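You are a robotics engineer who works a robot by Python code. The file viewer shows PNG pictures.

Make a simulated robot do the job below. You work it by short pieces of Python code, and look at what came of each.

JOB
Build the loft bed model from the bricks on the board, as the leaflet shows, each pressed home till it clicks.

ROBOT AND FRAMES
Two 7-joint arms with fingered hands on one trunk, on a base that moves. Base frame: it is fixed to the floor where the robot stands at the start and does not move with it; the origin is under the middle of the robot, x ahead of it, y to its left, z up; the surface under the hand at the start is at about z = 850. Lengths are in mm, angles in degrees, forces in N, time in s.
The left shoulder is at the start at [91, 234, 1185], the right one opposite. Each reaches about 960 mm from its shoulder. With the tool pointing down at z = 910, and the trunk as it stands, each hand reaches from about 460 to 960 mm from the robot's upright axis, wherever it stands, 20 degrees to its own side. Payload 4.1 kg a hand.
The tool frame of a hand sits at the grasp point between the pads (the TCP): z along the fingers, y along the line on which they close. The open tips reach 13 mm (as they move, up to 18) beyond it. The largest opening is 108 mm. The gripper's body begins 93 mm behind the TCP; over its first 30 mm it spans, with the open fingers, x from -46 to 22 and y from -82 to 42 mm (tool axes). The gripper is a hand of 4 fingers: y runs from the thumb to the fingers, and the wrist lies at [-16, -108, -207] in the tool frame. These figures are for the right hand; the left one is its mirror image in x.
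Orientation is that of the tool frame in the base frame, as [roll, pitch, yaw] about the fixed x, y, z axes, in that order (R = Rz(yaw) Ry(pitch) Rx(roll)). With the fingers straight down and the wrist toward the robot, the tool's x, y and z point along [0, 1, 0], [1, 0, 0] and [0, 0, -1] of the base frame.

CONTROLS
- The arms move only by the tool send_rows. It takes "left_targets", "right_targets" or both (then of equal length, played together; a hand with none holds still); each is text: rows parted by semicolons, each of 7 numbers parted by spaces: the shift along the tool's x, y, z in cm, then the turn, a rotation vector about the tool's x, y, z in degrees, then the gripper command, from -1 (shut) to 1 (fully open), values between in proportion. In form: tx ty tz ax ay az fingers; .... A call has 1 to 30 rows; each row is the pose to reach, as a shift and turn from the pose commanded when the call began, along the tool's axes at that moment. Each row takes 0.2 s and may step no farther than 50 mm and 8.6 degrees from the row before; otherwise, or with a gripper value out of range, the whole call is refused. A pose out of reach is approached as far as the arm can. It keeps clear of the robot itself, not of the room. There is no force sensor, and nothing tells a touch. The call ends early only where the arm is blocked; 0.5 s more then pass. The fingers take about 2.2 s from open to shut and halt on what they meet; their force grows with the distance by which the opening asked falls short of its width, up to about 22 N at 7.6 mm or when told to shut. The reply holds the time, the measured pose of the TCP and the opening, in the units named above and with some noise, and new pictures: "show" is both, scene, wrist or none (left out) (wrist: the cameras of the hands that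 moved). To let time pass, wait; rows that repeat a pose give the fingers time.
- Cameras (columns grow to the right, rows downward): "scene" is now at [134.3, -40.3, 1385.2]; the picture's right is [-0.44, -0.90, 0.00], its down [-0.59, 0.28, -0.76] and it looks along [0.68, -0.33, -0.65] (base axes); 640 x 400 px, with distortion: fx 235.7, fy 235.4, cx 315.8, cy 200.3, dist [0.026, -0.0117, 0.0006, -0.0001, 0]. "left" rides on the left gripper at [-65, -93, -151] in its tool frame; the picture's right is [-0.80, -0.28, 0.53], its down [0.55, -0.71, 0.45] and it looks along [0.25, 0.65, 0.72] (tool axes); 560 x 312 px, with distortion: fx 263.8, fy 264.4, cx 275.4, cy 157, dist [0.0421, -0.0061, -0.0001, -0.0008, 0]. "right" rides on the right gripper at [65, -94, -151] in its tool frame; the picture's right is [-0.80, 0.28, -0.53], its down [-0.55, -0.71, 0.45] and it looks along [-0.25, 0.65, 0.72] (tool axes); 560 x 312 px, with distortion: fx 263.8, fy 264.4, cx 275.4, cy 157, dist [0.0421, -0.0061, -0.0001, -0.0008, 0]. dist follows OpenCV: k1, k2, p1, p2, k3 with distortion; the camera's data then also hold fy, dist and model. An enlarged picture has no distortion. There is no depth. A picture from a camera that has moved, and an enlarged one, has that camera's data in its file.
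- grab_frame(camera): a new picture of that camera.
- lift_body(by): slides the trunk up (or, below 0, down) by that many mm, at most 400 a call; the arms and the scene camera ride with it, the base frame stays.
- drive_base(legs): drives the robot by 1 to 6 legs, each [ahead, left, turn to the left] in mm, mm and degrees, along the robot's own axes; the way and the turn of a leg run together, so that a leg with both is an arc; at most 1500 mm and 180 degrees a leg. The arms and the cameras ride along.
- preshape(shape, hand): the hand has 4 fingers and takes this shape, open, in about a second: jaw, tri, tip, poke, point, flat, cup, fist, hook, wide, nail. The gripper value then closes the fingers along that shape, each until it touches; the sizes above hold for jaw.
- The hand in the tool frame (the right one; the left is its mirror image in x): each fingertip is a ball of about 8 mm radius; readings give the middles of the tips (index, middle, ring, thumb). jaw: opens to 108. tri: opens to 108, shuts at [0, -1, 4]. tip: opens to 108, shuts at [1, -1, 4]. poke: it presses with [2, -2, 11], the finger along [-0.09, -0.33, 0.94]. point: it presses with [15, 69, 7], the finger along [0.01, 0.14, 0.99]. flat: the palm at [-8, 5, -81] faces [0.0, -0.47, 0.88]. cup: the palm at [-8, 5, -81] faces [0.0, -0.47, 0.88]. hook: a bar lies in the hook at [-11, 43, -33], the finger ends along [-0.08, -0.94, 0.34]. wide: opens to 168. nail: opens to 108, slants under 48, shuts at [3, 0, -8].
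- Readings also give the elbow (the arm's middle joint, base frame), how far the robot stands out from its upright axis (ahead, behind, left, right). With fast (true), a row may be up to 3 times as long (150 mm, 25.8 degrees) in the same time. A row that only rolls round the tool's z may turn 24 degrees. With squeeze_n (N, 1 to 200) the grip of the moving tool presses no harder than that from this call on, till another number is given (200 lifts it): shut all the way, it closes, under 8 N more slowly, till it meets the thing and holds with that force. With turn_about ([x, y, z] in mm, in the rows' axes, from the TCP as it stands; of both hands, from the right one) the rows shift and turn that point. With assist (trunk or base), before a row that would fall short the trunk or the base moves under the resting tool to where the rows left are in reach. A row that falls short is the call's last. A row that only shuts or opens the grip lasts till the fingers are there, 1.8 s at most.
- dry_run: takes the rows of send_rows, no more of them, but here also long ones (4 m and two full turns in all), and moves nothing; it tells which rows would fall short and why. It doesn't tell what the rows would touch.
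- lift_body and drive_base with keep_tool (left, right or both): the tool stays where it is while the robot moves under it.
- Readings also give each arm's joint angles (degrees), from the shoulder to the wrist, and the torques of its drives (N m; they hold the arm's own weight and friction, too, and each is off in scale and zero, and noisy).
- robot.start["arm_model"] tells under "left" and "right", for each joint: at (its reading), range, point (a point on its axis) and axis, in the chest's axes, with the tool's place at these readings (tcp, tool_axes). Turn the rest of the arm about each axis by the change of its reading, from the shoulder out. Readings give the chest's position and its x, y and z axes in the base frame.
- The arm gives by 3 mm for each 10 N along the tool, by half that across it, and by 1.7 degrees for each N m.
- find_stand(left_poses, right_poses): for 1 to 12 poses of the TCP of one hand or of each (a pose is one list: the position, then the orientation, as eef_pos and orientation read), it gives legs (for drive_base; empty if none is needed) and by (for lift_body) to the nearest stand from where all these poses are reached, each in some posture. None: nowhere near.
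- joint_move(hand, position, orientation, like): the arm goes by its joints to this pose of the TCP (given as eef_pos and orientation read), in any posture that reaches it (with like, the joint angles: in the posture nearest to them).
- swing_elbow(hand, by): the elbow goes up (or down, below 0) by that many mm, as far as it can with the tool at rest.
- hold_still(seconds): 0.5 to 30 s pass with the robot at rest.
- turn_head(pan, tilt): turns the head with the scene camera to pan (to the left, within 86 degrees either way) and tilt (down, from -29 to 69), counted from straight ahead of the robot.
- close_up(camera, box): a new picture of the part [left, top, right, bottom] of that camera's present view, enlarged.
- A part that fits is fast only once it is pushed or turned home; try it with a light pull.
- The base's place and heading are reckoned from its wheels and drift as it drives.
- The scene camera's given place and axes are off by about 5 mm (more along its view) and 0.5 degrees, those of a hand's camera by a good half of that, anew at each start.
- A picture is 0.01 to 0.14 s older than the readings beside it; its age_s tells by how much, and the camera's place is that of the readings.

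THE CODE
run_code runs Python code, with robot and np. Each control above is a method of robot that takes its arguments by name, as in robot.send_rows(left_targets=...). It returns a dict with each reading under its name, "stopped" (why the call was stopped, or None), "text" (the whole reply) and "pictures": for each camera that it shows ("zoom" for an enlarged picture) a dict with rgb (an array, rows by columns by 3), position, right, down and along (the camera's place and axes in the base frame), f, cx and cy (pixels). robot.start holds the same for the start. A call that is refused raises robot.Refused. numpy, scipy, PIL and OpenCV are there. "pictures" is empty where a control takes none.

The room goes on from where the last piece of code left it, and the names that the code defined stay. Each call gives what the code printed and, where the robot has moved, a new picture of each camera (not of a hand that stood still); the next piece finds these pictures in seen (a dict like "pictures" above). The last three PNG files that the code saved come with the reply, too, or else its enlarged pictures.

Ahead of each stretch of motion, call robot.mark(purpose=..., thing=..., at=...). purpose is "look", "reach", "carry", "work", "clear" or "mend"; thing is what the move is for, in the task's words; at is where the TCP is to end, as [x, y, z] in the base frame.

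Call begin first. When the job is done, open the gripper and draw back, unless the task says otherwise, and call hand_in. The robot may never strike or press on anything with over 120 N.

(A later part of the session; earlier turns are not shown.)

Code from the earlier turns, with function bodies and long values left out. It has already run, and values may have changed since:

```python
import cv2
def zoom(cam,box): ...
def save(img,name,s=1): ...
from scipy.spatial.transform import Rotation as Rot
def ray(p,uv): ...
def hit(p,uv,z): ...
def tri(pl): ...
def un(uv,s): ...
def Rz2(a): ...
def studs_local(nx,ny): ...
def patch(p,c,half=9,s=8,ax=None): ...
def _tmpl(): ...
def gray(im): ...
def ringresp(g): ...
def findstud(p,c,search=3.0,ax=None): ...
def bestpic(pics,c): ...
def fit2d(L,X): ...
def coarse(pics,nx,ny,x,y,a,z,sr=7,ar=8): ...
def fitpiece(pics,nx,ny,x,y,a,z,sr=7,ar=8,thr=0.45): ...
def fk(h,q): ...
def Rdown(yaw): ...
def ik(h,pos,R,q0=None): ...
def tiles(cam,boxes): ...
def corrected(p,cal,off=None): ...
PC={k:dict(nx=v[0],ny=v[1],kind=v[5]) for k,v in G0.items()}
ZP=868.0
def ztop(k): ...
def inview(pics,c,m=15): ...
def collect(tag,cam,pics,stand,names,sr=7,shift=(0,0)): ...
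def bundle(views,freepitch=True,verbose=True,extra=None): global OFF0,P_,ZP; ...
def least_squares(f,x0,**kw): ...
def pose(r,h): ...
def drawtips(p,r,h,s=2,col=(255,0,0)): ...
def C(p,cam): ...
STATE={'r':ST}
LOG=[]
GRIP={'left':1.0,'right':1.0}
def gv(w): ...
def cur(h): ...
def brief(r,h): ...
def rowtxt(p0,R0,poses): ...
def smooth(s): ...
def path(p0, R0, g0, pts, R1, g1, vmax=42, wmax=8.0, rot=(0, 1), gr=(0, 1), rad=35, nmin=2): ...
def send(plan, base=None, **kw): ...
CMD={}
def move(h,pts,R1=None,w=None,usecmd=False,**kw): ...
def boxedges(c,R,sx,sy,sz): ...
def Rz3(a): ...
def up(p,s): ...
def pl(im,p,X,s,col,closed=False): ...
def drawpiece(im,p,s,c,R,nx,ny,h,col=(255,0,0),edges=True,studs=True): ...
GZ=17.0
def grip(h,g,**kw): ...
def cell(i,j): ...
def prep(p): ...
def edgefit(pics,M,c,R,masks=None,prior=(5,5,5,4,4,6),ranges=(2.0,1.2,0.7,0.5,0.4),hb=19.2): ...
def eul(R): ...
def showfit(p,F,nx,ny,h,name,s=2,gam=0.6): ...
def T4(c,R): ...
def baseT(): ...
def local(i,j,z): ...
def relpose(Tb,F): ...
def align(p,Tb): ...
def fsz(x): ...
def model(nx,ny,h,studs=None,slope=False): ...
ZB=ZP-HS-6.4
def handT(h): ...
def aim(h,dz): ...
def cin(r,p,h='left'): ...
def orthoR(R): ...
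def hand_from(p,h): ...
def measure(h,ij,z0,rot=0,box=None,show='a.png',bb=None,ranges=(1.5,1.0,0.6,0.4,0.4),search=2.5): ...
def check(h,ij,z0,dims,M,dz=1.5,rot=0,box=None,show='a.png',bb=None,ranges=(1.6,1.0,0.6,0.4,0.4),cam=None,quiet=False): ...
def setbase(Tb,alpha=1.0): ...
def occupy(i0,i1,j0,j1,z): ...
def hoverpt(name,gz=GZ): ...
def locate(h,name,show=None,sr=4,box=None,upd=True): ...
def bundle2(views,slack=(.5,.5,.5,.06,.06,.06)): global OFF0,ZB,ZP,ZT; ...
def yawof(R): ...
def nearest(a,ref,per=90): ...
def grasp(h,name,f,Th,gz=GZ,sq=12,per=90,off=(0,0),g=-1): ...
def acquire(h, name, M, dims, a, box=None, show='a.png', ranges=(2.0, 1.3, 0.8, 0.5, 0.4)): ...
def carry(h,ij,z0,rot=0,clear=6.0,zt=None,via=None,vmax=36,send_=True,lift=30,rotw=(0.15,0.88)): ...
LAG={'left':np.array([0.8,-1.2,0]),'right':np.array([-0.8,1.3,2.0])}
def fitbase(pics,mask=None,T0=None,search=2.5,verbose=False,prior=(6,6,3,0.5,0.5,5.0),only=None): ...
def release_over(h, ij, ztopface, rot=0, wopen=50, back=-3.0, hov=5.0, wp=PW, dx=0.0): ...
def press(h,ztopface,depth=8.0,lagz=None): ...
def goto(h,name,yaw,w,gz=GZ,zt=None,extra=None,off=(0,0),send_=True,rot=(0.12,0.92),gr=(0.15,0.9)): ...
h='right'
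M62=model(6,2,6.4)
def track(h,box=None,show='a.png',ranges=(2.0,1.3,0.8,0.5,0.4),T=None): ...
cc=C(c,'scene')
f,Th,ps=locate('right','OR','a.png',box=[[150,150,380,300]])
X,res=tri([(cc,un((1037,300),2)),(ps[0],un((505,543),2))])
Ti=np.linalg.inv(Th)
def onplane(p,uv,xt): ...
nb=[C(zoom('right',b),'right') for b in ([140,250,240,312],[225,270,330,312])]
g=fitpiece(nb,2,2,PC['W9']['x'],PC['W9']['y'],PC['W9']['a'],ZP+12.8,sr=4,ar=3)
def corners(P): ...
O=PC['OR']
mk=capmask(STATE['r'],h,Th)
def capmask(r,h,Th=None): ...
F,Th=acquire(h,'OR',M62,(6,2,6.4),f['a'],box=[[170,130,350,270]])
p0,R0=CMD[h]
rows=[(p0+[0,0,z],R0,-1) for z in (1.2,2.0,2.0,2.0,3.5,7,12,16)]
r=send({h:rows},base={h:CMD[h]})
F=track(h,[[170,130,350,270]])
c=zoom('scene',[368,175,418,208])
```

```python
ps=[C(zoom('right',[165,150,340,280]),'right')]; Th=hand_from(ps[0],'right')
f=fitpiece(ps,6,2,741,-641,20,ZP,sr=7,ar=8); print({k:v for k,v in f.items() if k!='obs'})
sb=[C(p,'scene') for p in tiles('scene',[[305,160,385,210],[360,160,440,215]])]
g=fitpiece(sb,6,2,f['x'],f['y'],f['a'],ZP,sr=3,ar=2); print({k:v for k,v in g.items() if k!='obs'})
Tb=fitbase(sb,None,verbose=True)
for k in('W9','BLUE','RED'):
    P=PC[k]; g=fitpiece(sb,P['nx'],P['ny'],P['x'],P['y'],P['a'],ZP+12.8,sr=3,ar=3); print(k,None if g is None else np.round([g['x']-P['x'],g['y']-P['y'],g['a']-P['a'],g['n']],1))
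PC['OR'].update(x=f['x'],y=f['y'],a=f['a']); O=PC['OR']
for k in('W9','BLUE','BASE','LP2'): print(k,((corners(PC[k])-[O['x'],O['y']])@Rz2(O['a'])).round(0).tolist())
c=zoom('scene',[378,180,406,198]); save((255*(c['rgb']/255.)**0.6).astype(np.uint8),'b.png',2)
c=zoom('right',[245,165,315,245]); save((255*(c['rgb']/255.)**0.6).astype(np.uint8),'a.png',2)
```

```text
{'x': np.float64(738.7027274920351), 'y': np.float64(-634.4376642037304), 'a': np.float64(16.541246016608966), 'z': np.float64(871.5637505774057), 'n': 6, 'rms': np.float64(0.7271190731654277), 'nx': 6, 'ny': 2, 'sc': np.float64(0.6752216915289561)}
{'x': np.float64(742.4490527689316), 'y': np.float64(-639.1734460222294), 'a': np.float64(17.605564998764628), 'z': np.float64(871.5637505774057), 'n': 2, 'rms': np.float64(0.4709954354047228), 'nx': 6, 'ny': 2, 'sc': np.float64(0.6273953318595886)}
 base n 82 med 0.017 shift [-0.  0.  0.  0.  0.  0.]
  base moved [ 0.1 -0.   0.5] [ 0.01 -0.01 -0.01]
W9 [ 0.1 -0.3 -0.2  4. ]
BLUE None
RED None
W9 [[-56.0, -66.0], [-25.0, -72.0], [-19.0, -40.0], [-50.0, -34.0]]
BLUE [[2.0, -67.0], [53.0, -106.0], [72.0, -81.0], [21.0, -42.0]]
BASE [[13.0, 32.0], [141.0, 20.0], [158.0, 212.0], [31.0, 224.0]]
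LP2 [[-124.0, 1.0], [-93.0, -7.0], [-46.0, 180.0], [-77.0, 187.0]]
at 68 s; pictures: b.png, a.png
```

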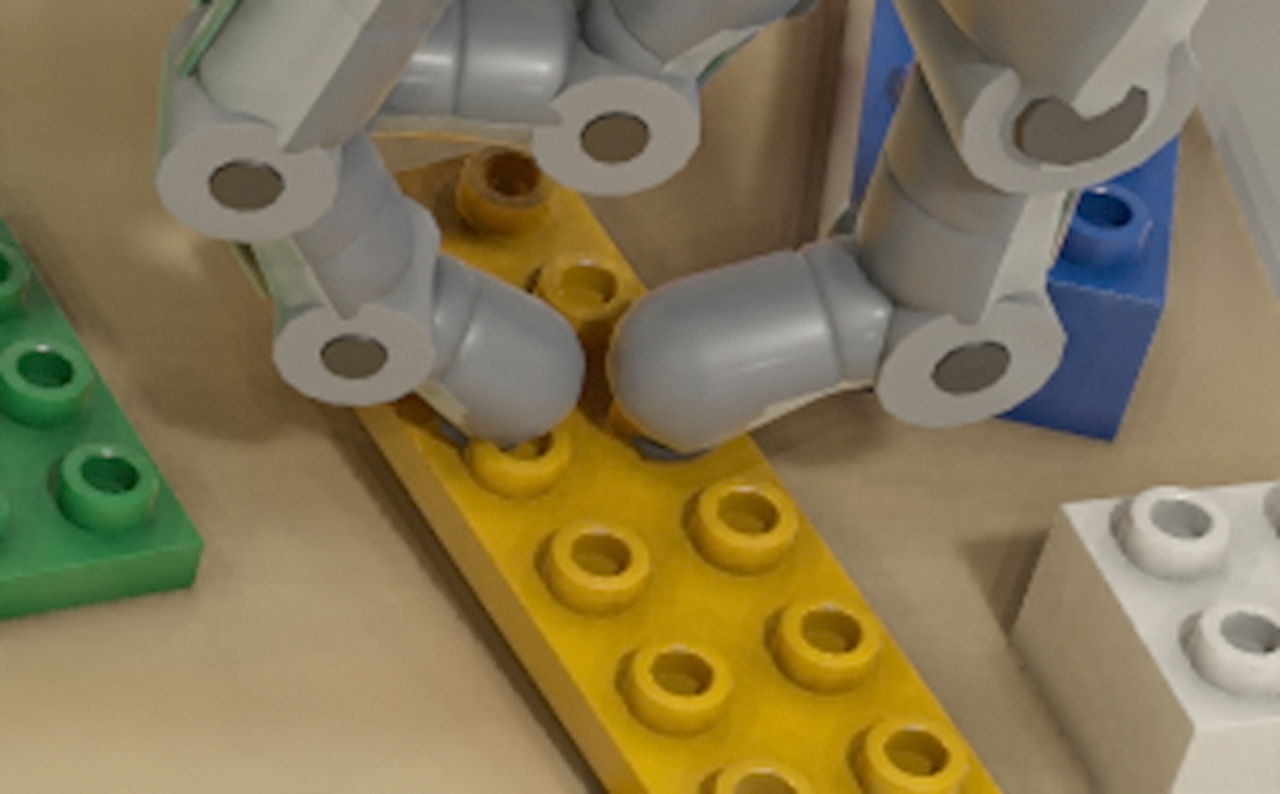

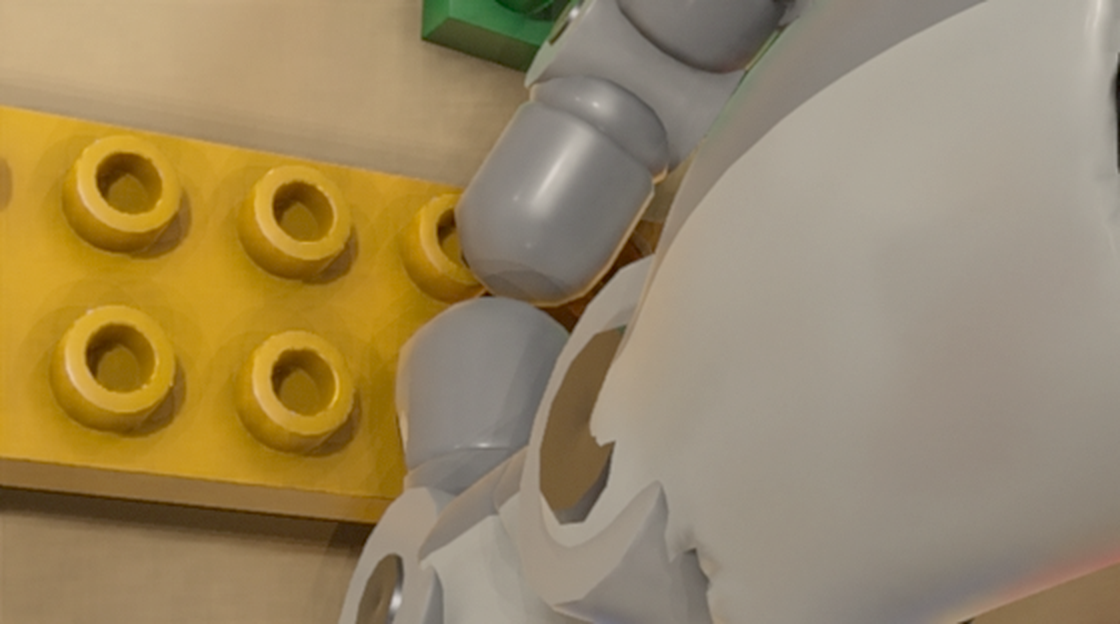

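```python
cc=C(c2:=zoom('scene',[374,180,414,210]),'scene'); mk=capmask(STATE['r'],'right',Th)
best=None
for z in (0,2,4,6):
  for rx in(0,-6,6):
    g=fitpiece(ps,6,2,f['x'],f['y'],f['a'],ZP+z,sr=6,ar=4)
    F=edgefit(ps,M62,[g['x'],g['y'],ZB+z],Rz3(g['a'])@Rot.from_euler('x',rx,degrees=True).as_matrix(),[mk],ranges=(2,1.3,0.8,0.5,0.4),hb=6.4,prior=(8,8,8,10,10,6))
    if best is None or F['inl']>best['inl']: best=F
F=best; print(F['c']-[0,0,ZB],eul(F['R']),F['inl'],F['n']); showfit(ps[0],F,6,2,6.4,'a.png')
F2=edgefit([cc],M62,F['c'],F['R'],[mk],ranges=(2,1.3,0.8,0.5,0.4),hb=6.4,prior=(3,3,3,3,3,3)); print(F2['c']-[0,0,ZB],eul(F2['R']),F2['inl'],F2['n']); showfit(cc,F2,6,2,6.4,'b.png')
Tp=T4(F['c'],F['R']); print('tips in plate frame',[(np.linalg.inv(Tp)@Th@np.r_[t,1])[:3].round(1) for t in np.array(STATE['r']['right_fingertips'])[[0,3]]])
```

```text
[ 739.37 -637.47    5.1 ] [-5.09 -5.5  14.4 ] 299 322
[ 740.92 -639.11    3.49] [-7.79 -7.34 16.26] 177 282
tips in plate frame [array([11.6,  6.6, 17.6]), array([ 6.3, -9.6, 17.9])]
at 68 s; pictures: a.png, b.png
```

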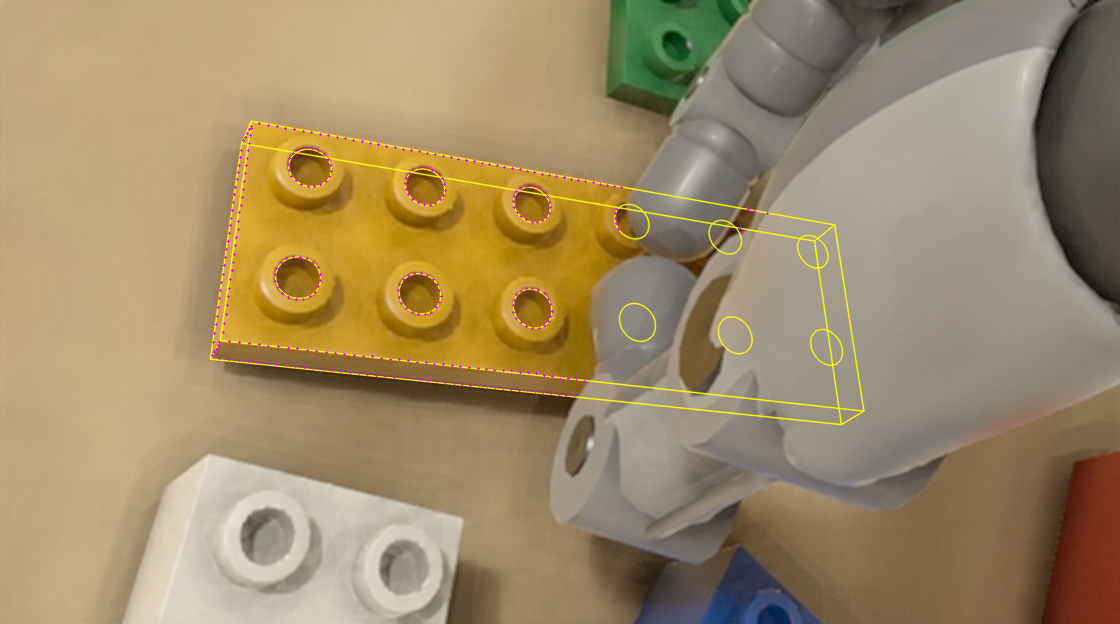

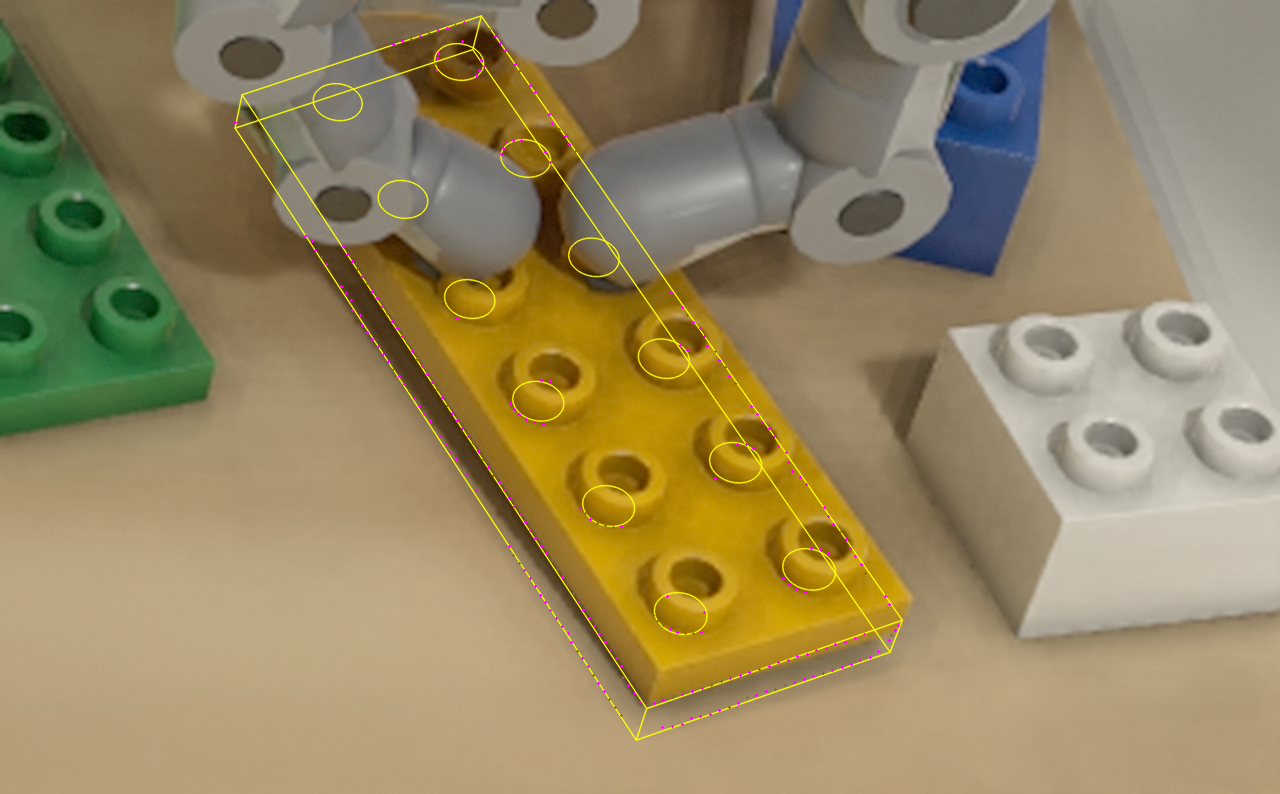

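```python
p0,R0=CMD[h]; robot.mark(purpose='mend',thing='orange plate',at=list(p0+[-9.5,4.7,-6]))
p1=p0+[-9.5,4.7,-5.5]
rows=path(p0,R0,-1,[p1],R0,-1,vmax=5)+[(p1,R0,gv(46))]
rows+=path(p1,R0,gv(46),[p1+[0,0,20]],R0,gv(46),vmax=10)
r=send({h:rows},base={h:CMD[h]}); print(r['right_fingertips'])
ps=[C(zoom('right',[165,150,340,290]),'right')]; Th=hand_from(ps[0],'right'); mk=capmask(r,h,Th)
f=fitpiece(ps,6,2,730,-633,15,ZP,sr=8,ar=12); print({k:v for k,v in f.items() if k!='obs'})
F=edgefit(ps,M62,[f['x'],f['y'],ZB],Rz3(f['a']),[mk],ranges=(1.0,0.6,0.4),hb=6.4); print(F['c']-[0,0,ZB],eul(F['R']),F['inl'],F['n']); showfit(ps[0],F,6,2,6.4,'a.png')
PC['OR'].update(x=f['x'],y=f['y'],a=f['a']); O=PC['OR']
for k in('W9','BLUE','BASE','LP2'): print(k,((corners(PC[k])-[O['x'],O['y']])@Rz2(O['a'])).round(0).tolist())
```

```text
right t 70.3 pos [740.1, -632.9, 891.5] ori [-179.9, 0.0, 172.8] w 46.7 stopped None
[[-0.4, 29.7, -7.2], [-10.6, -4.0, -51.4], [-26.9, -8.4, -60.6], [-2.0, -31.3, -8.4]]
Traceback (most recent call last):
  File "code65", line 8, in <module>
    f=fitpiece(ps,6,2,730,-633,15,ZP,sr=8,ar=12); print({k:v for k,v in f.items() if k!='obs'})
                                                                        ^^^^^^^
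AttributeError: 'NoneType' object has no attribute 'items'
at 70 s; pictures: scene, right, 232_zoom.png
```

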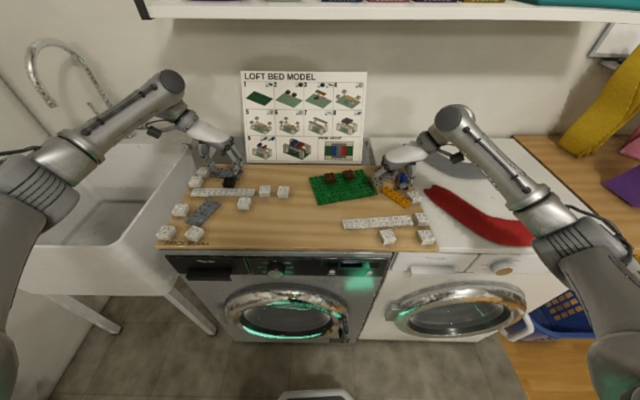

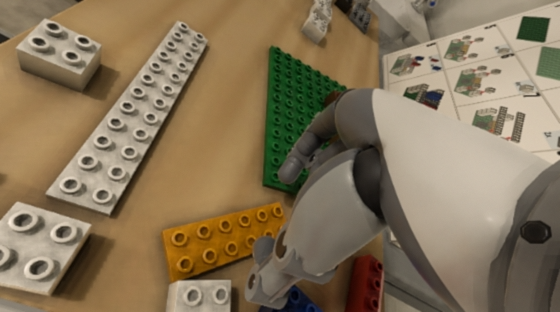

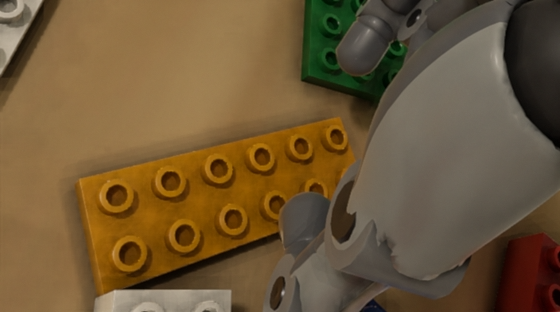

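```python
E=hit(ps[0],[(117,196),(336,136),(130,254)],ZP); d=E[1]-E[0]; a0=np.degrees(np.arctan2(d[1],d[0])); c0=(E[1]+E[2])/2; print(a0,c0,np.linalg.norm(d))
f=fitpiece(ps,6,2,c0[0],c0[1],a0,ZP,sr=3,ar=3); print({k:v for k,v in f.items() if k!='obs'})
F=edgefit(ps,M62,[f['x'],f['y'],ZB],Rz3(f['a']),[mk],ranges=(1.0,0.6,0.4),hb=6.4); print(F['c']-[0,0,ZB],eul(F['R']),F['inl'],F['n']); showfit(ps[0],F,6,2,6.4,'a.png')
PC['OR'].update(x=f['x'],y=f['y'],a=f['a']); O=PC['OR']
sb=[C(p,'scene') for p in tiles('scene',[[305,160,385,210],[360,165,440,230]])]
for k in('OR','W9','W10','LP2'):
    P=PC[k]; g=fitpiece(sb,P['nx'],P['ny'],P['x'],P['y'],P['a'],ztop(k),sr=4,ar=4); print(k,None if g is None else np.round([g['x']-P['x'],g['y']-P['y'],g['a']-P['a'],g['n']],1))
Tb=fitbase(sb,None,verbose=True)
for k in('W9','BLUE','BASE','LP2','W10','RED'): print(k,((corners(PC[k])-[O['x'],O['y']])@Rz2(O['a'])).round(0).tolist())
save(sb[1]['rgb'],'b.png',1.6)
```

```text
36.18498415754154 [ 729.05 -648.14  871.56] 79.72464204060401
{'x': np.float64(728.9510941744097), 'y': np.float64(-648.0375026653832), 'a': np.float64(35.79777426326343), 'z': np.float64(871.5637505774057), 'n': 10, 'rms': np.float64(0.047448789166200156), 'nx': 6, 'ny': 2, 'sc': np.float64(0.7096105873584747)}
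[ 729.5  -648.38   -0.29] [-2.39 -0.15 35.69] 378 414
OR [ 1.5 -2.2 -0.1 12. ]
W9 None
W10 [ 0.1 -0.1 -0.   4. ]
LP2 [ 0.1 -0.1 -0.  22. ]
 base n 82 med 0.021 shift [-0.  0.  0.  0. -0.  0.]
  base moved [0.3 0.  0.5] [-0.   -0.02 -0.  ]
W9 [[-59.0, -38.0], [-31.0, -54.0], [-15.0, -26.0], [-43.0, -10.0]]
BLUE [[-5.0, -59.0], [31.0, -112.0], [57.0, -95.0], [22.0, -41.0]]
BASE [[39.0, 32.0], [155.0, -22.0], [235.0, 153.0], [119.0, 206.0]]
LP2 [[-101.0, 47.0], [-74.0, 30.0], [32.0, 190.0], [5.0, 208.0]]
W10 [[-127.0, 14.0], [-101.0, -4.0], [-83.0, 23.0], [-109.0, 41.0]]
RED [[67.0, -94.0], [77.0, -107.0], [126.0, -66.0], [116.0, -53.0]]
at 70 s; pictures: a.png, b.png
```

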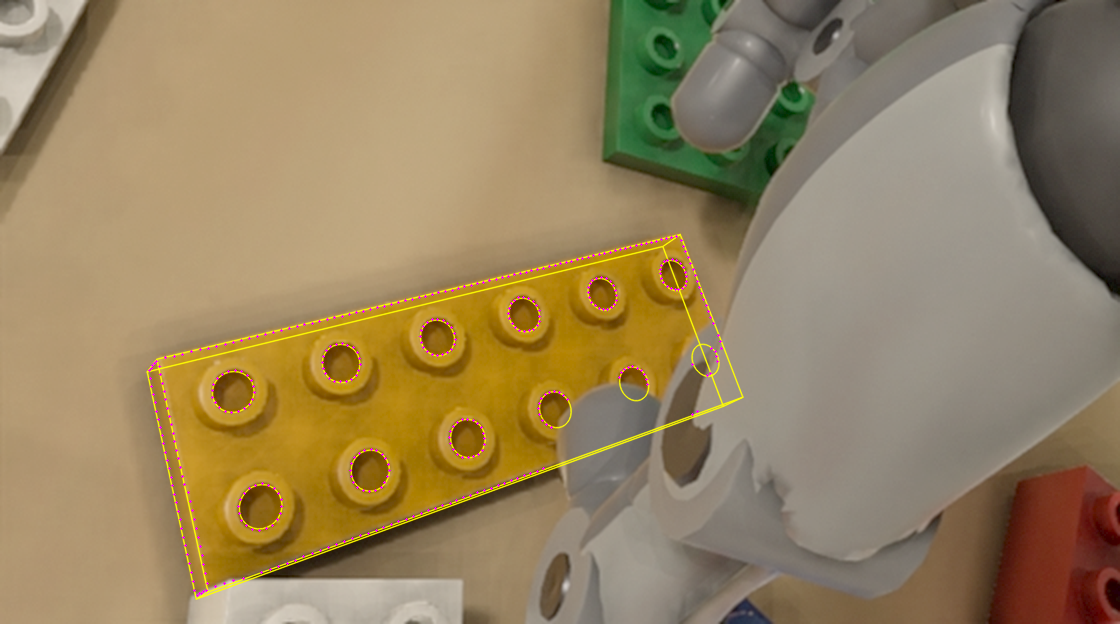

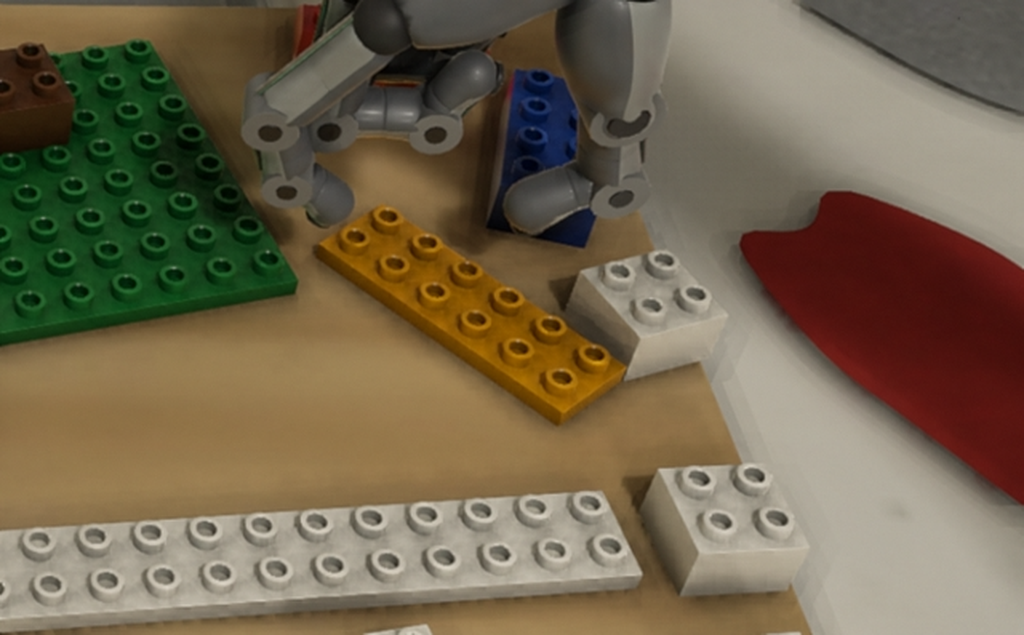

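```python
O=PC['OR']; yaw=O['a']-90; robot.mark(purpose='mend',thing='orange plate',at=[O['x'],O['y'],ZB+4])
p0,R0=CMD[h]; tg=np.array([O['x'],O['y'],ZB+38])+Rdown(yaw)@[-2,0,0]-LAG[h]
rows=path(p0,R0,GRIP[h],[p0+[0,0,24],tg+[0,0,18],tg],Rdown(yaw),gv(42),rot=(0.15,0.95),rad=10)
d=robot.dry_run(right_targets=rowtxt(p0,R0,rows)); print(len(rows),d['text'])
r=send({h:rows},base={h:CMD[h]}); print(r['right_fingertips'],r['right_joint angles'])
f,Th,ps=locate('right','OR','a.png',box=[[160,150,350,295]],sr=5)
mk=capmask(r,h,Th); F=edgefit(ps,M62,[f['x'],f['y'],ZB],Rz3(f['a']),[mk],ranges=(1.0,0.6,0.4),hb=6.4,prior=(5,5,5,0.3,0.3,5)); print(F['c']-[0,0,ZB],eul(F['R']),F['inl'],F['n'])
```

```text
26 every row is in reach
right fingertips at the last pose, as now bent (base frame): [[745.0, -674.0, 907.0], [717.0, -652.0, 950.0], [701.0, -659.0, 959.0], [708.0, -626.0, 908.0]]
right t 75.8 pos [726.8, -649.6, 900.6] ori [-179.8, 0.0, 35.8] w 44.0 stopped None
[[-0.2, 29.0, -7.8], [-10.6, -4.0, -51.4], [-26.9, -8.4, -60.6], [-0.4, -29.3, -9.2]] [52.4, 48.2, -54.7, 113.1, 36.8, -114.6, 113.1]
 locate OR [-0.36 -4.44  0.    9.    0.1   0.72] lag [-0.9 -1.2  3.3] read [-1.3  1.1  3.2]
[ 728.53 -652.18    0.31] [ 0.34  0.25 35.73] 336 393
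at 76 s; pictures: scene, right, a.png
```

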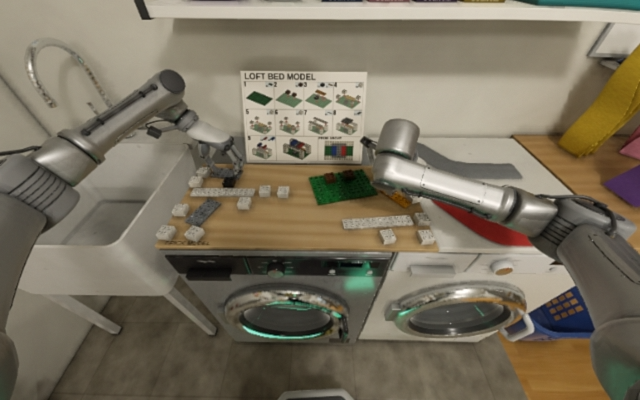

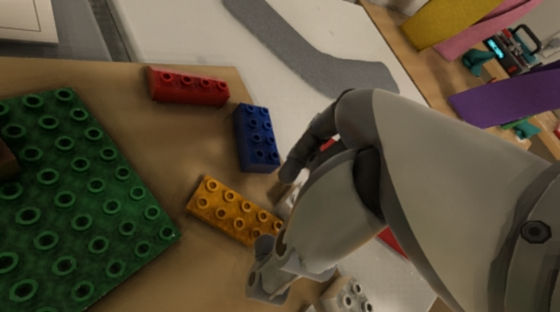

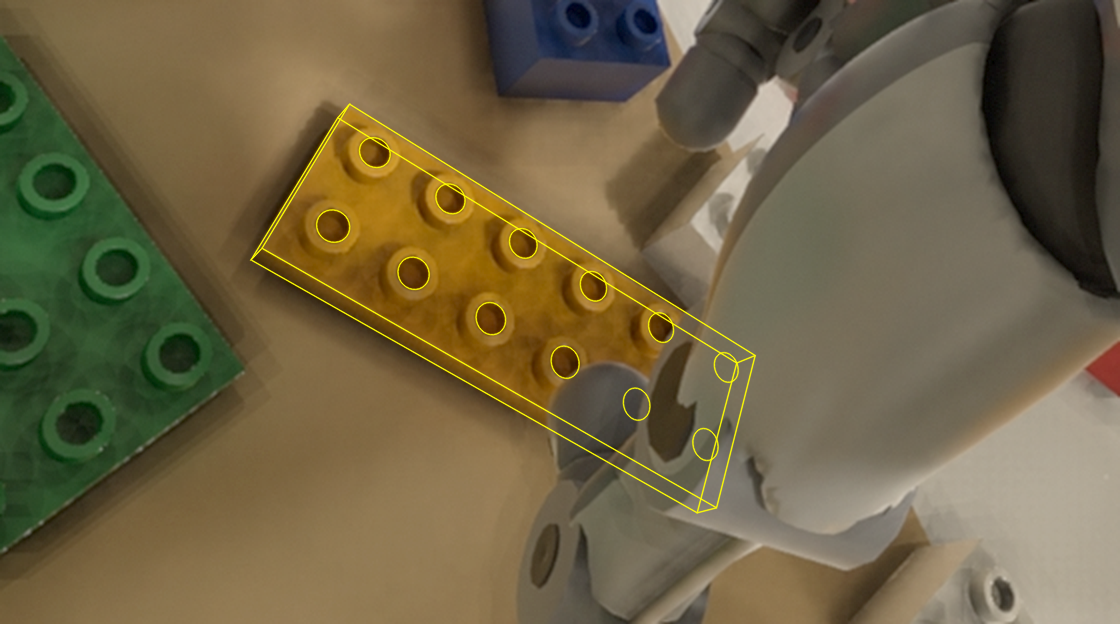

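```python
PC['OR'].update(x=f['x'],y=f['y'],a=f['a']); O=PC['OR']
E=hit(ps[0],un([(497,96),(627,100),(645,247),(692,308)],2),ZB+0.3); print((E[:,:2]-[O['x'],O['y']])@Rz2(O['a']))
E=hit(ps[0],un([(538,59),(670,65)],2),ZB+19.5); print((E[:,:2]-[O['x'],O['y']])@Rz2(O['a']))
```

```text
[[ 22.56 -39.37]
 [ -4.06 -57.37]
 [-19.75 -27.63]
 [-34.28 -21.18]]
[[ 22.71 -38.41]
 [ -3.26 -56.22]]
at 76 s; pictures: none, as the robot has not moved
```

```python
def grasp(h,name,f,Th,gz=GZ,sq=12,per=90,off=(0,0),g=-1,w0=None,wait=0):
    p0,R0=CMD[h]; lag=Th[:3,3]-p0; ya=nearest(f['a'],yawof(Th[:3,:3]),per)
    Rg=Rdown(ya); tgt=np.array([f['x'],f['y'],ZB+gz])+Rg@np.r_[off,0]
    Rc=Rg@Th[:3,:3].T@R0; pc=tgt-lag; g0=GRIP[h] if w0 is None else gv(w0)
    rows=path(p0,R0,GRIP[h],[np.r_[pc[:2],(p0[2]+pc[2])/2+3],pc],Rc,g0,vmax=15,rot=(0,0.6),rad=12,gr=(0,0.4))
    rows+=[(pc,Rc,g0),(pc,Rc,g)]+[(pc,Rc,g)]*wait
    r=send({h:rows},base={h:CMD[h]},squeeze_n=sq); print(r[h+'_fingertips']); PC[name].update(x=f['x'],y=f['y'],a=f['a'])
    return r
Th2=Th.copy(); Th2[2,3]-=0.7   # part of this lag is the wrist's limit, which eases lower down
r=grasp(h,'OR',f,Th2,gz=4.4,sq=3,off=(-4,-0.5),g=gv(31.5),w0=39,wait=2)
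F,Th=acquire(h,'OR',M62,(6,2,6.4),f['a'],box=[[170,130,350,270]])
Tp=T4(F['c'],F['R']); print('tips in plate frame',[(np.linalg.inv(Tp)@Th@np.r_[t,1])[:3].round(1) for t in np.array(STATE['r']['right_fingertips'])[[0,3]]],r['right_joint torques'],LOG[-2]['right_joint torques'])
```

```text
right t 78.1 pos [725.0, -652.1, 865.2] ori [-179.8, 0.0, 36.0] w 31.3 stopped None
[[0.7, 24.0, -7.5], [-9.0, -3.6, -51.2], [-26.6, -7.7, -59.7], [-1.0, -24.8, -7.5]]
 gripped: z 0.11 tilt [ 0.3 -0.  -0.3] inhand [3.8 0.7 4.8] inl 313 / 358 lag [-0.9  1.6  3.1]
tips in plate frame [array([ -3. , -23.3,  12.4]), array([-4.9, 25.5, 12.2])] [22.4, 7.5, 9.49, 3.45, -1.39, -0.17, 0.04] [23.2, 7.82, 9.59, 4.11, -1.33, -0.16, 0.03]
at 78 s; pictures: scene, right, a.png
```

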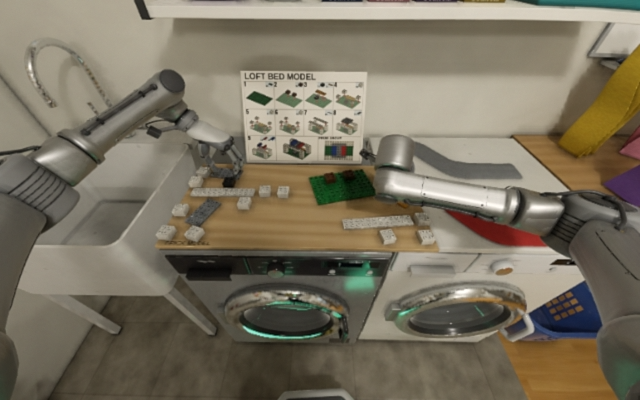

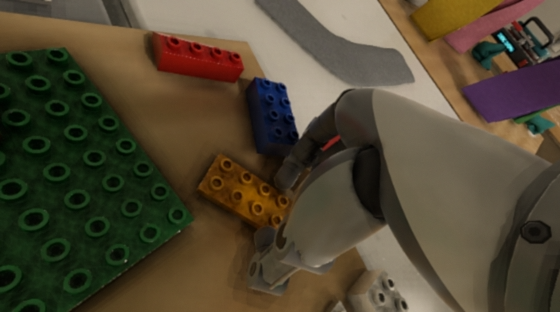

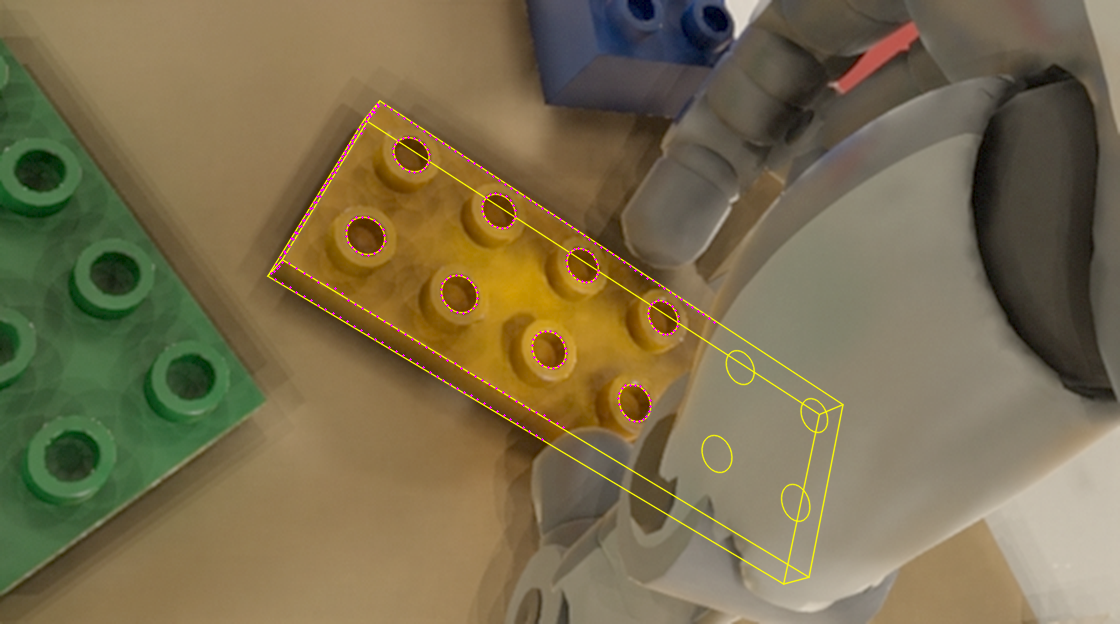

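```python
def tipsin(h,F,Th=None):
    Th=hand_from(F['data'][0][0],h); Tp=T4(F['c'],F['R']); return [(np.linalg.inv(Tp)@Th@np.r_[t,1])[:3].round(1) for t in np.array(STATE['r'][h+'_fingertips'])[[0,3]]]
p0,R0=CMD[h]; g=gv(24)
r=send({h:[(p0,R0,g)]*3},base={h:CMD[h]},squeeze_n=3); print(r['right_fingertips'])
F=track(h,[[170,130,350,270]],show='b.png'); print(tipsin(h,F))
r=send({h:[(p0+[0,0,z],R0,g) for z in(1.5,3.5,5)]},base={h:CMD[h]}); print(r['right_fingertips'])
F=track(h,[[170,130,350,270]],ranges=(3,2,1.3,0.8,0.5,0.4)); print(tipsin(h,F))
```

```text
right t 79.3 pos [725.2, -653.4, 866.2] ori [-179.8, -0.3, 35.7] w 23.6 stopped None
[[2.3, 18.4, -7.8], [-9.8, -3.9, -57.0], [-26.4, -7.0, -65.0], [1.2, -19.3, -10.1]]
 over board 1.82 eul [-0.3  0.  35.4] inhand [4.  0.3 4.6] inl 124 / 223 lag [-0.7  2.1  4.7]
[array([ -1.6, -18.2,  12.3]), array([-3. , 19.5, 14.9])]
right t 80.4 pos [725.8, -652.3, 869.8] ori [-179.8, -0.2, 35.7] w 23.9 stopped None
[[2.3, 19.6, -6.9], [-8.8, -4.1, -51.0], [-26.5, -7.4, -60.5], [-0.2, -20.7, -9.2]]
 over board 6.8 eul [ 3.3 14.5 29.3] inhand [ 2.6 -0.8  2.4] inl 112 / 215 lag [-0.4  0.9  2.4]
[array([ -0.4, -19.8,  10.6]), array([-7.8, 19.9,  8.9])]
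at 81 s; pictures: scene, right, b.png, a.png
```

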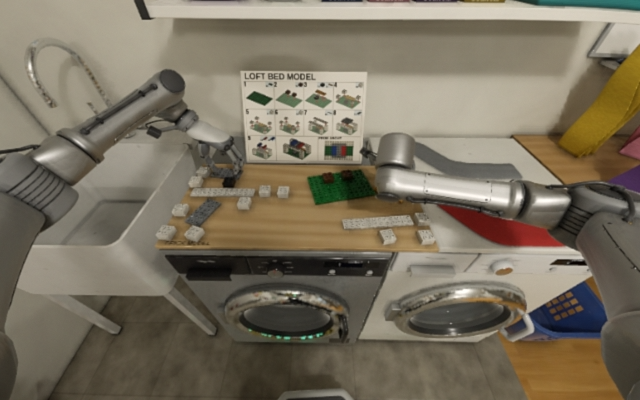

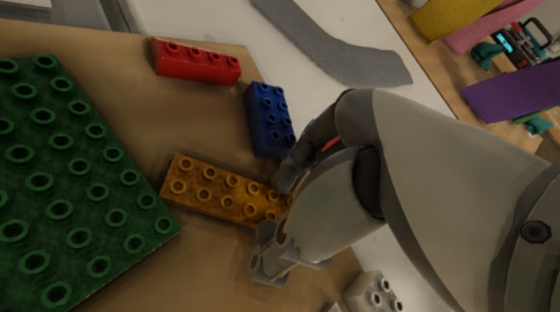

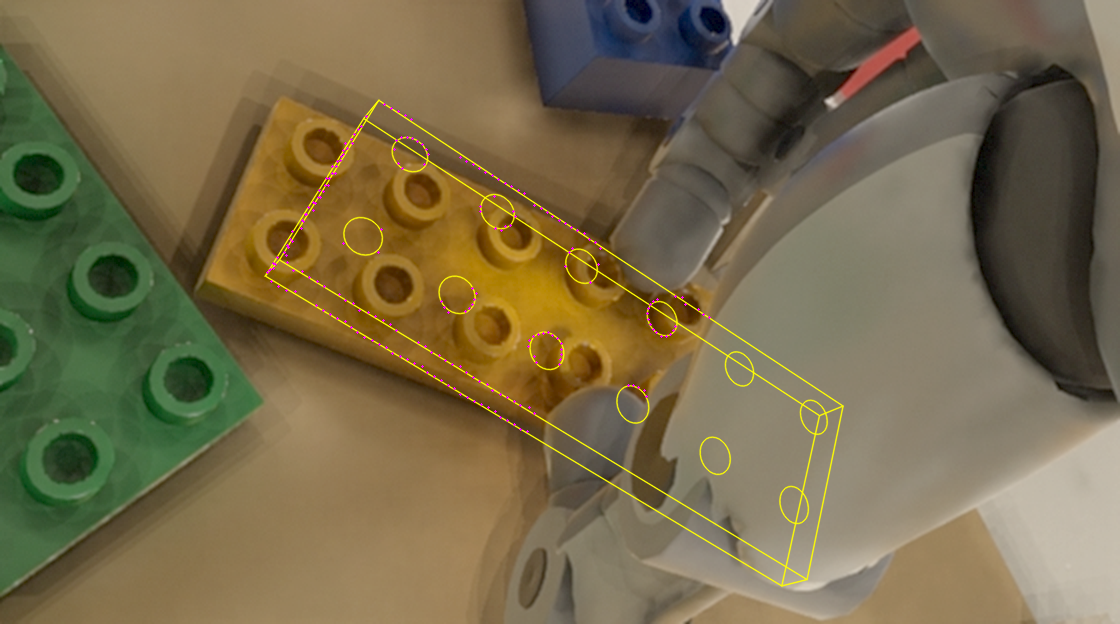

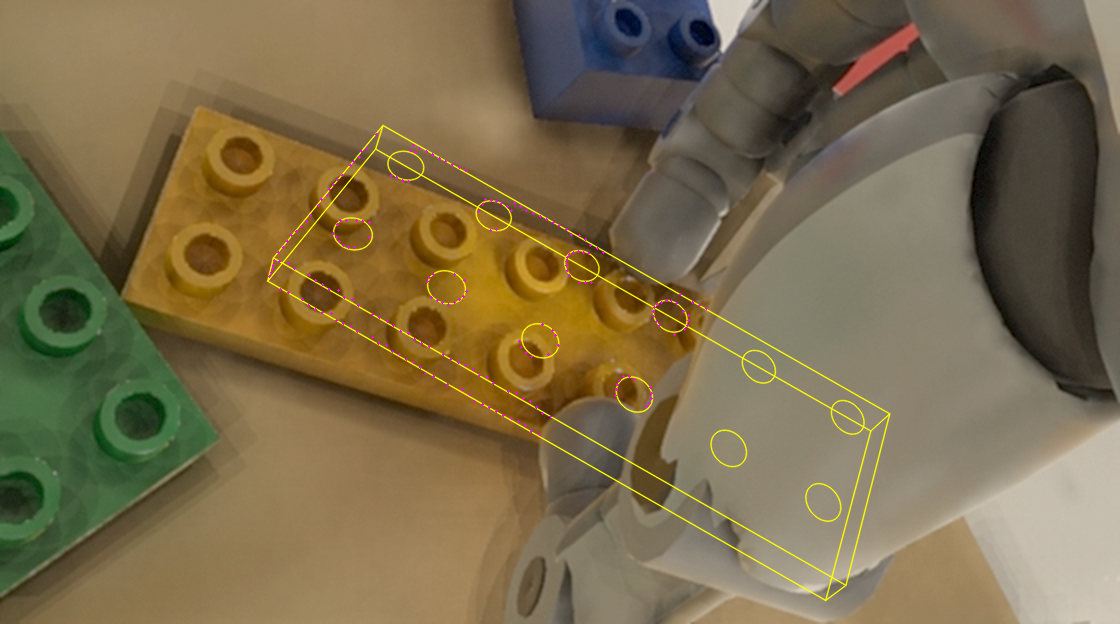

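```python
p0,R0=CMD[h]; g=gv(38)
rows=[(p0,R0,g)]+path(p0,R0,g,[p0+[0,0,28]],R0,g,vmax=12)
r=send({h:rows},base={h:CMD[h]}); print(r['right_fingertips'])
ps=[C(zoom('right',[130,140,340,300]),'right')]; Th=hand_from(ps[0],'right'); save(ps[0]['rgb'],'a.png',2)
sb=[C(p,'scene') for p in tiles('scene',[[300,160,390,215]])]; save(sb[0]['rgb'],'b.png',1.6)
print([ (l['clock']) for l in LOG[-5:]])
```

```text
right t 86.4 pos [725.9, -651.8, 898.5] ori [-179.8, -0.1, 35.9] w 37.2 stopped None
[[1.0, 26.1, -7.3], [-8.8, -4.1, -51.0], [-26.5, -7.4, -60.5], [-1.0, -27.9, -8.8]]
[75.8, 78.1, 79.3, 80.4, 86.4]
at 86 s; pictures: scene, right, a.png, b.png
```

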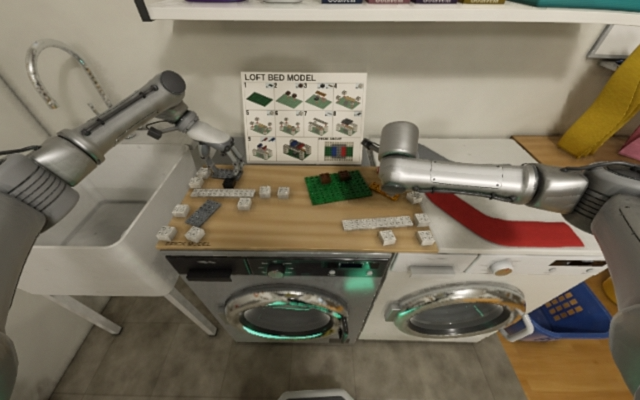

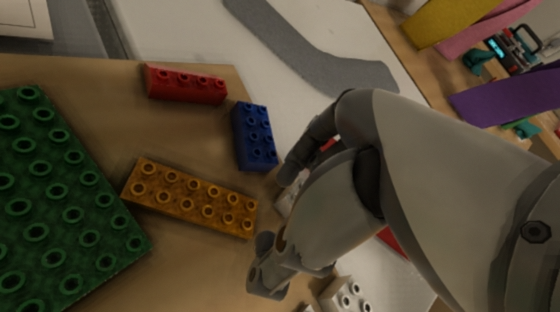

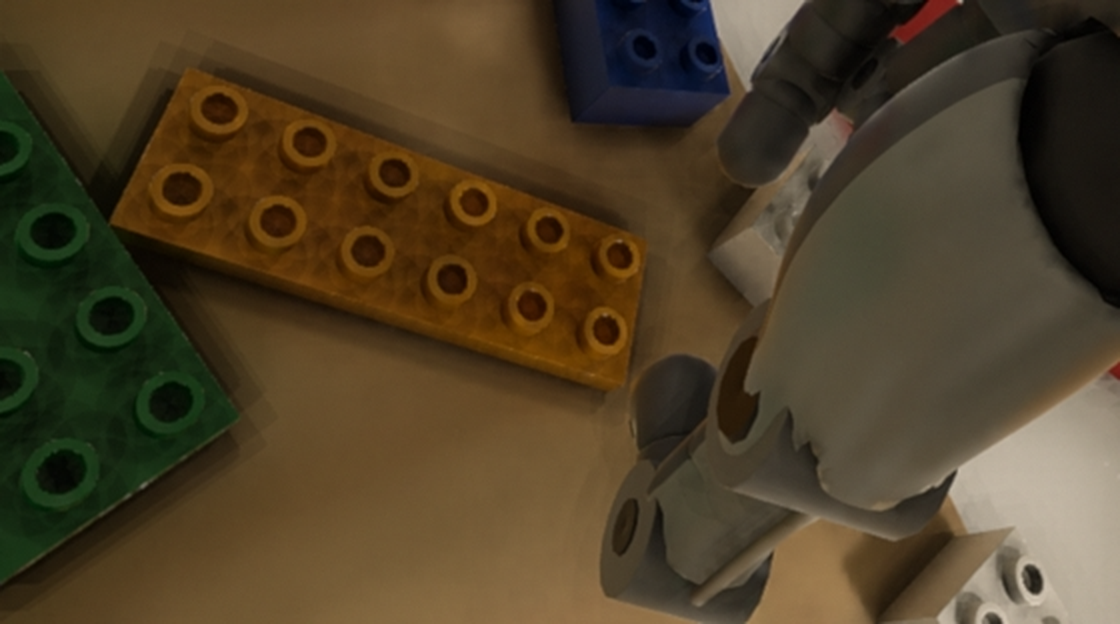

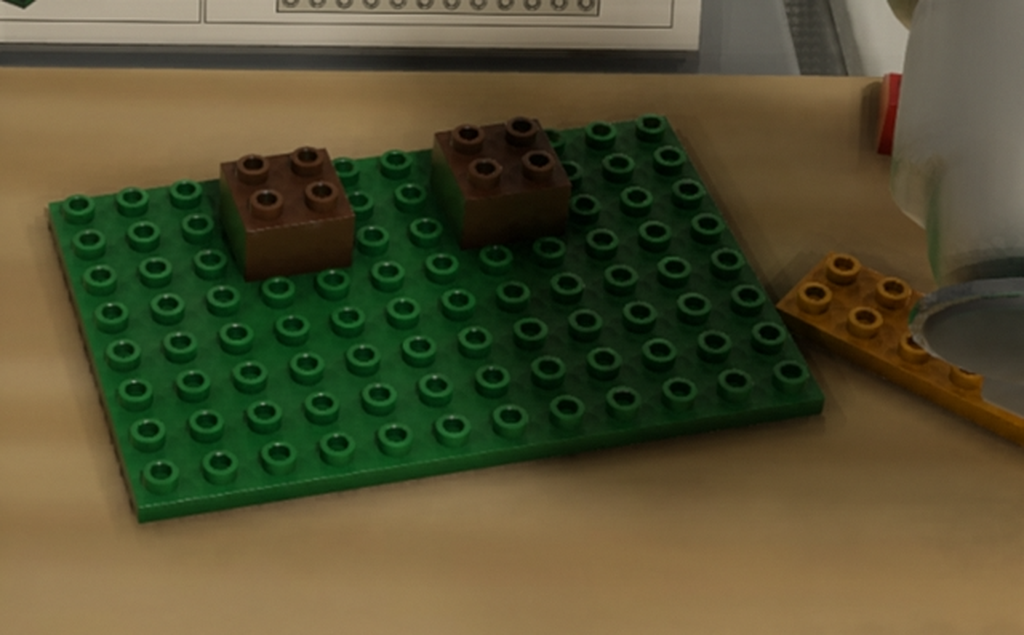

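```python
E=hit(ps[0],un([(218,106),(618,257),(603,330)],2),ZP); d=E[0]-E[1]; a0=np.degrees(np.arctan2(d[1],d[0])); c0=(E[0]+E[2])/2
f=fitpiece(ps,6,2,c0[0],c0[1],a0,ZP,sr=3,ar=3); print({k:round(float(v),2) for k,v in f.items() if k!='obs'})
PC['OR'].update(x=f['x'],y=f['y'],a=f['a']); O=PC['OR']
def rebase(pics,uv=None,mask=None):
    B=PC['BASE']
    if uv is not None:
        E=hit(pics[0],uv,ZP); d=E[0]-E[1]; a=np.degrees(np.arctan2(d[1],d[0]))-90; c=(E[0,:2]+E[1,:2])/2+Rz2(a)@[56,0]; B.update(x=c[0],y=c[1],a=a)
    Tb=fitbase(pics,mask,verbose=True); setbase(Tb); print('base',round(B['x'],1),round(B['y'],1),round(B['a'],2)); return Tb
rebase(sb,un([(160,470),(789,371)],1.6))
for k in('W9','BLUE','BASE','LP2','W10','OR'): print(k,corners(PC[k]).round(0).tolist())
```

```text
{'x': 758.3, 'y': -622.68, 'a': 47.92, 'z': 871.56, 'n': 12.0, 'rms': 0.05, 'nx': 6.0, 'ny': 2.0, 'sc': 0.78}
 base n 83 med 0.026 shift [ 0.  0.  0.  0. -0. -0.]
  base moved [-0.3 -0.2 -0. ] [-0.04 -0.02  0.11]
base 789.1 -477.8 10.1
W9 [[703.0, -713.0], [735.0, -710.0], [732.0, -678.0], [700.0, -682.0]]
BLUE [[760.0, -699.0], [819.0, -721.0], [831.0, -692.0], [771.0, -669.0]]
BASE [[743.0, -584.0], [869.0, -561.0], [835.0, -372.0], [709.0, -395.0]]
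LP2 [[620.0, -669.0], [652.0, -667.0], [644.0, -475.0], [612.0, -477.0]]
W10 [[617.0, -711.0], [649.0, -710.0], [648.0, -678.0], [616.0, -679.0]]
OR [[738.0, -669.0], [802.0, -598.0], [779.0, -576.0], [714.0, -648.0]]
at 86 s; pictures: none, as the robot has not moved
```

```python
def segd(p,a,b): t=np.clip((p-a)@(b-a)/((b-a)@(b-a)),0,1); return np.linalg.norm(p-a-t*(b-a))
def polyd(A,B):
    ins=any(cv2.pointPolygonTest(B.astype(np.float32),(float(p[0]),float(p[1])),False)>0 for p in A) or any(cv2.pointPolygonTest(A.astype(np.float32),(float(p[0]),float(p[1])),False)>0 for p in B)
    d=min([segd(p,B[i],B[(i+1)%4]) for p in A for i in range(4)]+[segd(p,A[i],A[(i+1)%4]) for p in B for i in range(4)]); return -d if ins else d
from scipy.interpolate import PchipInterpolator
def slideplan(keys,n):
    K=np.array(keys,float); s=np.r_[0,np.cumsum(np.sqrt((np.diff(K[:,:2],axis=0)**2).sum(1)+(1.6*np.diff(K[:,2]))**2))]
    t=np.linspace(0,1,n+1)[1:]; t=0.6*t+0.4*smooth(t); return PchipInterpolator(s,K)(t*s[-1])
SP=slideplan([(O['x'],O['y'],O['a']),(742,-628,40),(708,-626,40),(702,-620,68),(691,-595,90),(688,-578,96)],18)
for q in SP[::2].tolist()+[SP[-1].tolist()]: print(np.round(q),[round(polyd(corners(dict(O,x=q[0],y=q[1],a=q[2])),corners(PC[k]))) for k in('W9','BLUE','BASE','LP2')])
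robot.mark(purpose='mend',thing='orange plate',at=[O['x'],O['y'],ZB+20])
p0,R0=CMD[h]; yaw=O['a']; tg=np.array([O['x'],O['y'],915])+Rdown(yaw)@[0,8,0]-LAG[h]
r=send({h:path(p0,R0,GRIP[h],[p0+[0,0,19],tg],Rdown(yaw),GRIP[h],rot=(0.05,1),rad=10)},base={h:CMD[h]})
r=robot.preshape(shape='tri',hand=h); STATE['r']=r; GRIP[h]=1.0
f,Th,ps=locate('right','OR','a.png',box=[[160,140,350,300]],sr=5)
mk=capmask(r,h,Th); F=edgefit(ps,M62,[f['x'],f['y'],ZB],Rz3(f['a']),[mk],ranges=(1.0,0.6,0.4),hb=6.4,prior=(5,5,5,0.3,0.3,5)); print(F['c']-[0,0,ZB],eul(F['R']),F['inl'],F['n'],r['right_fingertips'])
c=zoom('scene',[355,150,425,205]); save(drawtips(C(c,'scene'),r,h),'b.png')
```

```text
[ 754. -625.   45.] [8, 27, 2, 58]
[ 742. -628.   40.] [9, 34, 6, 44]
[ 720. -627.   40.] [13, 48, 1, 22]
[ 707. -626.   41.] [22, 59, 7, 9]
[ 704. -623.   54.] [15, 65, 7, 12]
[ 701. -619.   70.] [12, 66, 9, 18]
[ 696. -609.   81.] [22, 66, 20, 22]
[ 691. -596.   89.] [36, 69, 28, 24]
[ 689. -584.   94.] [50, 73, 33, 23]
[ 688. -578.   96.] [56, 77, 34, 21]
right t 90.3 pos [763.9, -617.7, 914.7] ori [179.9, -0.2, 138.1] w 37.2 stopped None
 locate OR [ 0.45  0.56  0.06 12.    0.11  0.78] lag [-0.4  0.1  1.7] read [-0.8  0.2  1.6]
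[ 760.05 -621.85   -2.33] [ 0.14 -0.41 48.22] 534 540 [[10.1, 61.3, 4.5], [-10.1, 57.3, 4.5], [-26.5, -7.4, -60.5], [-7.3, -59.8, 1.9]]
at 91 s; pictures: scene, right, a.png, b.png
```

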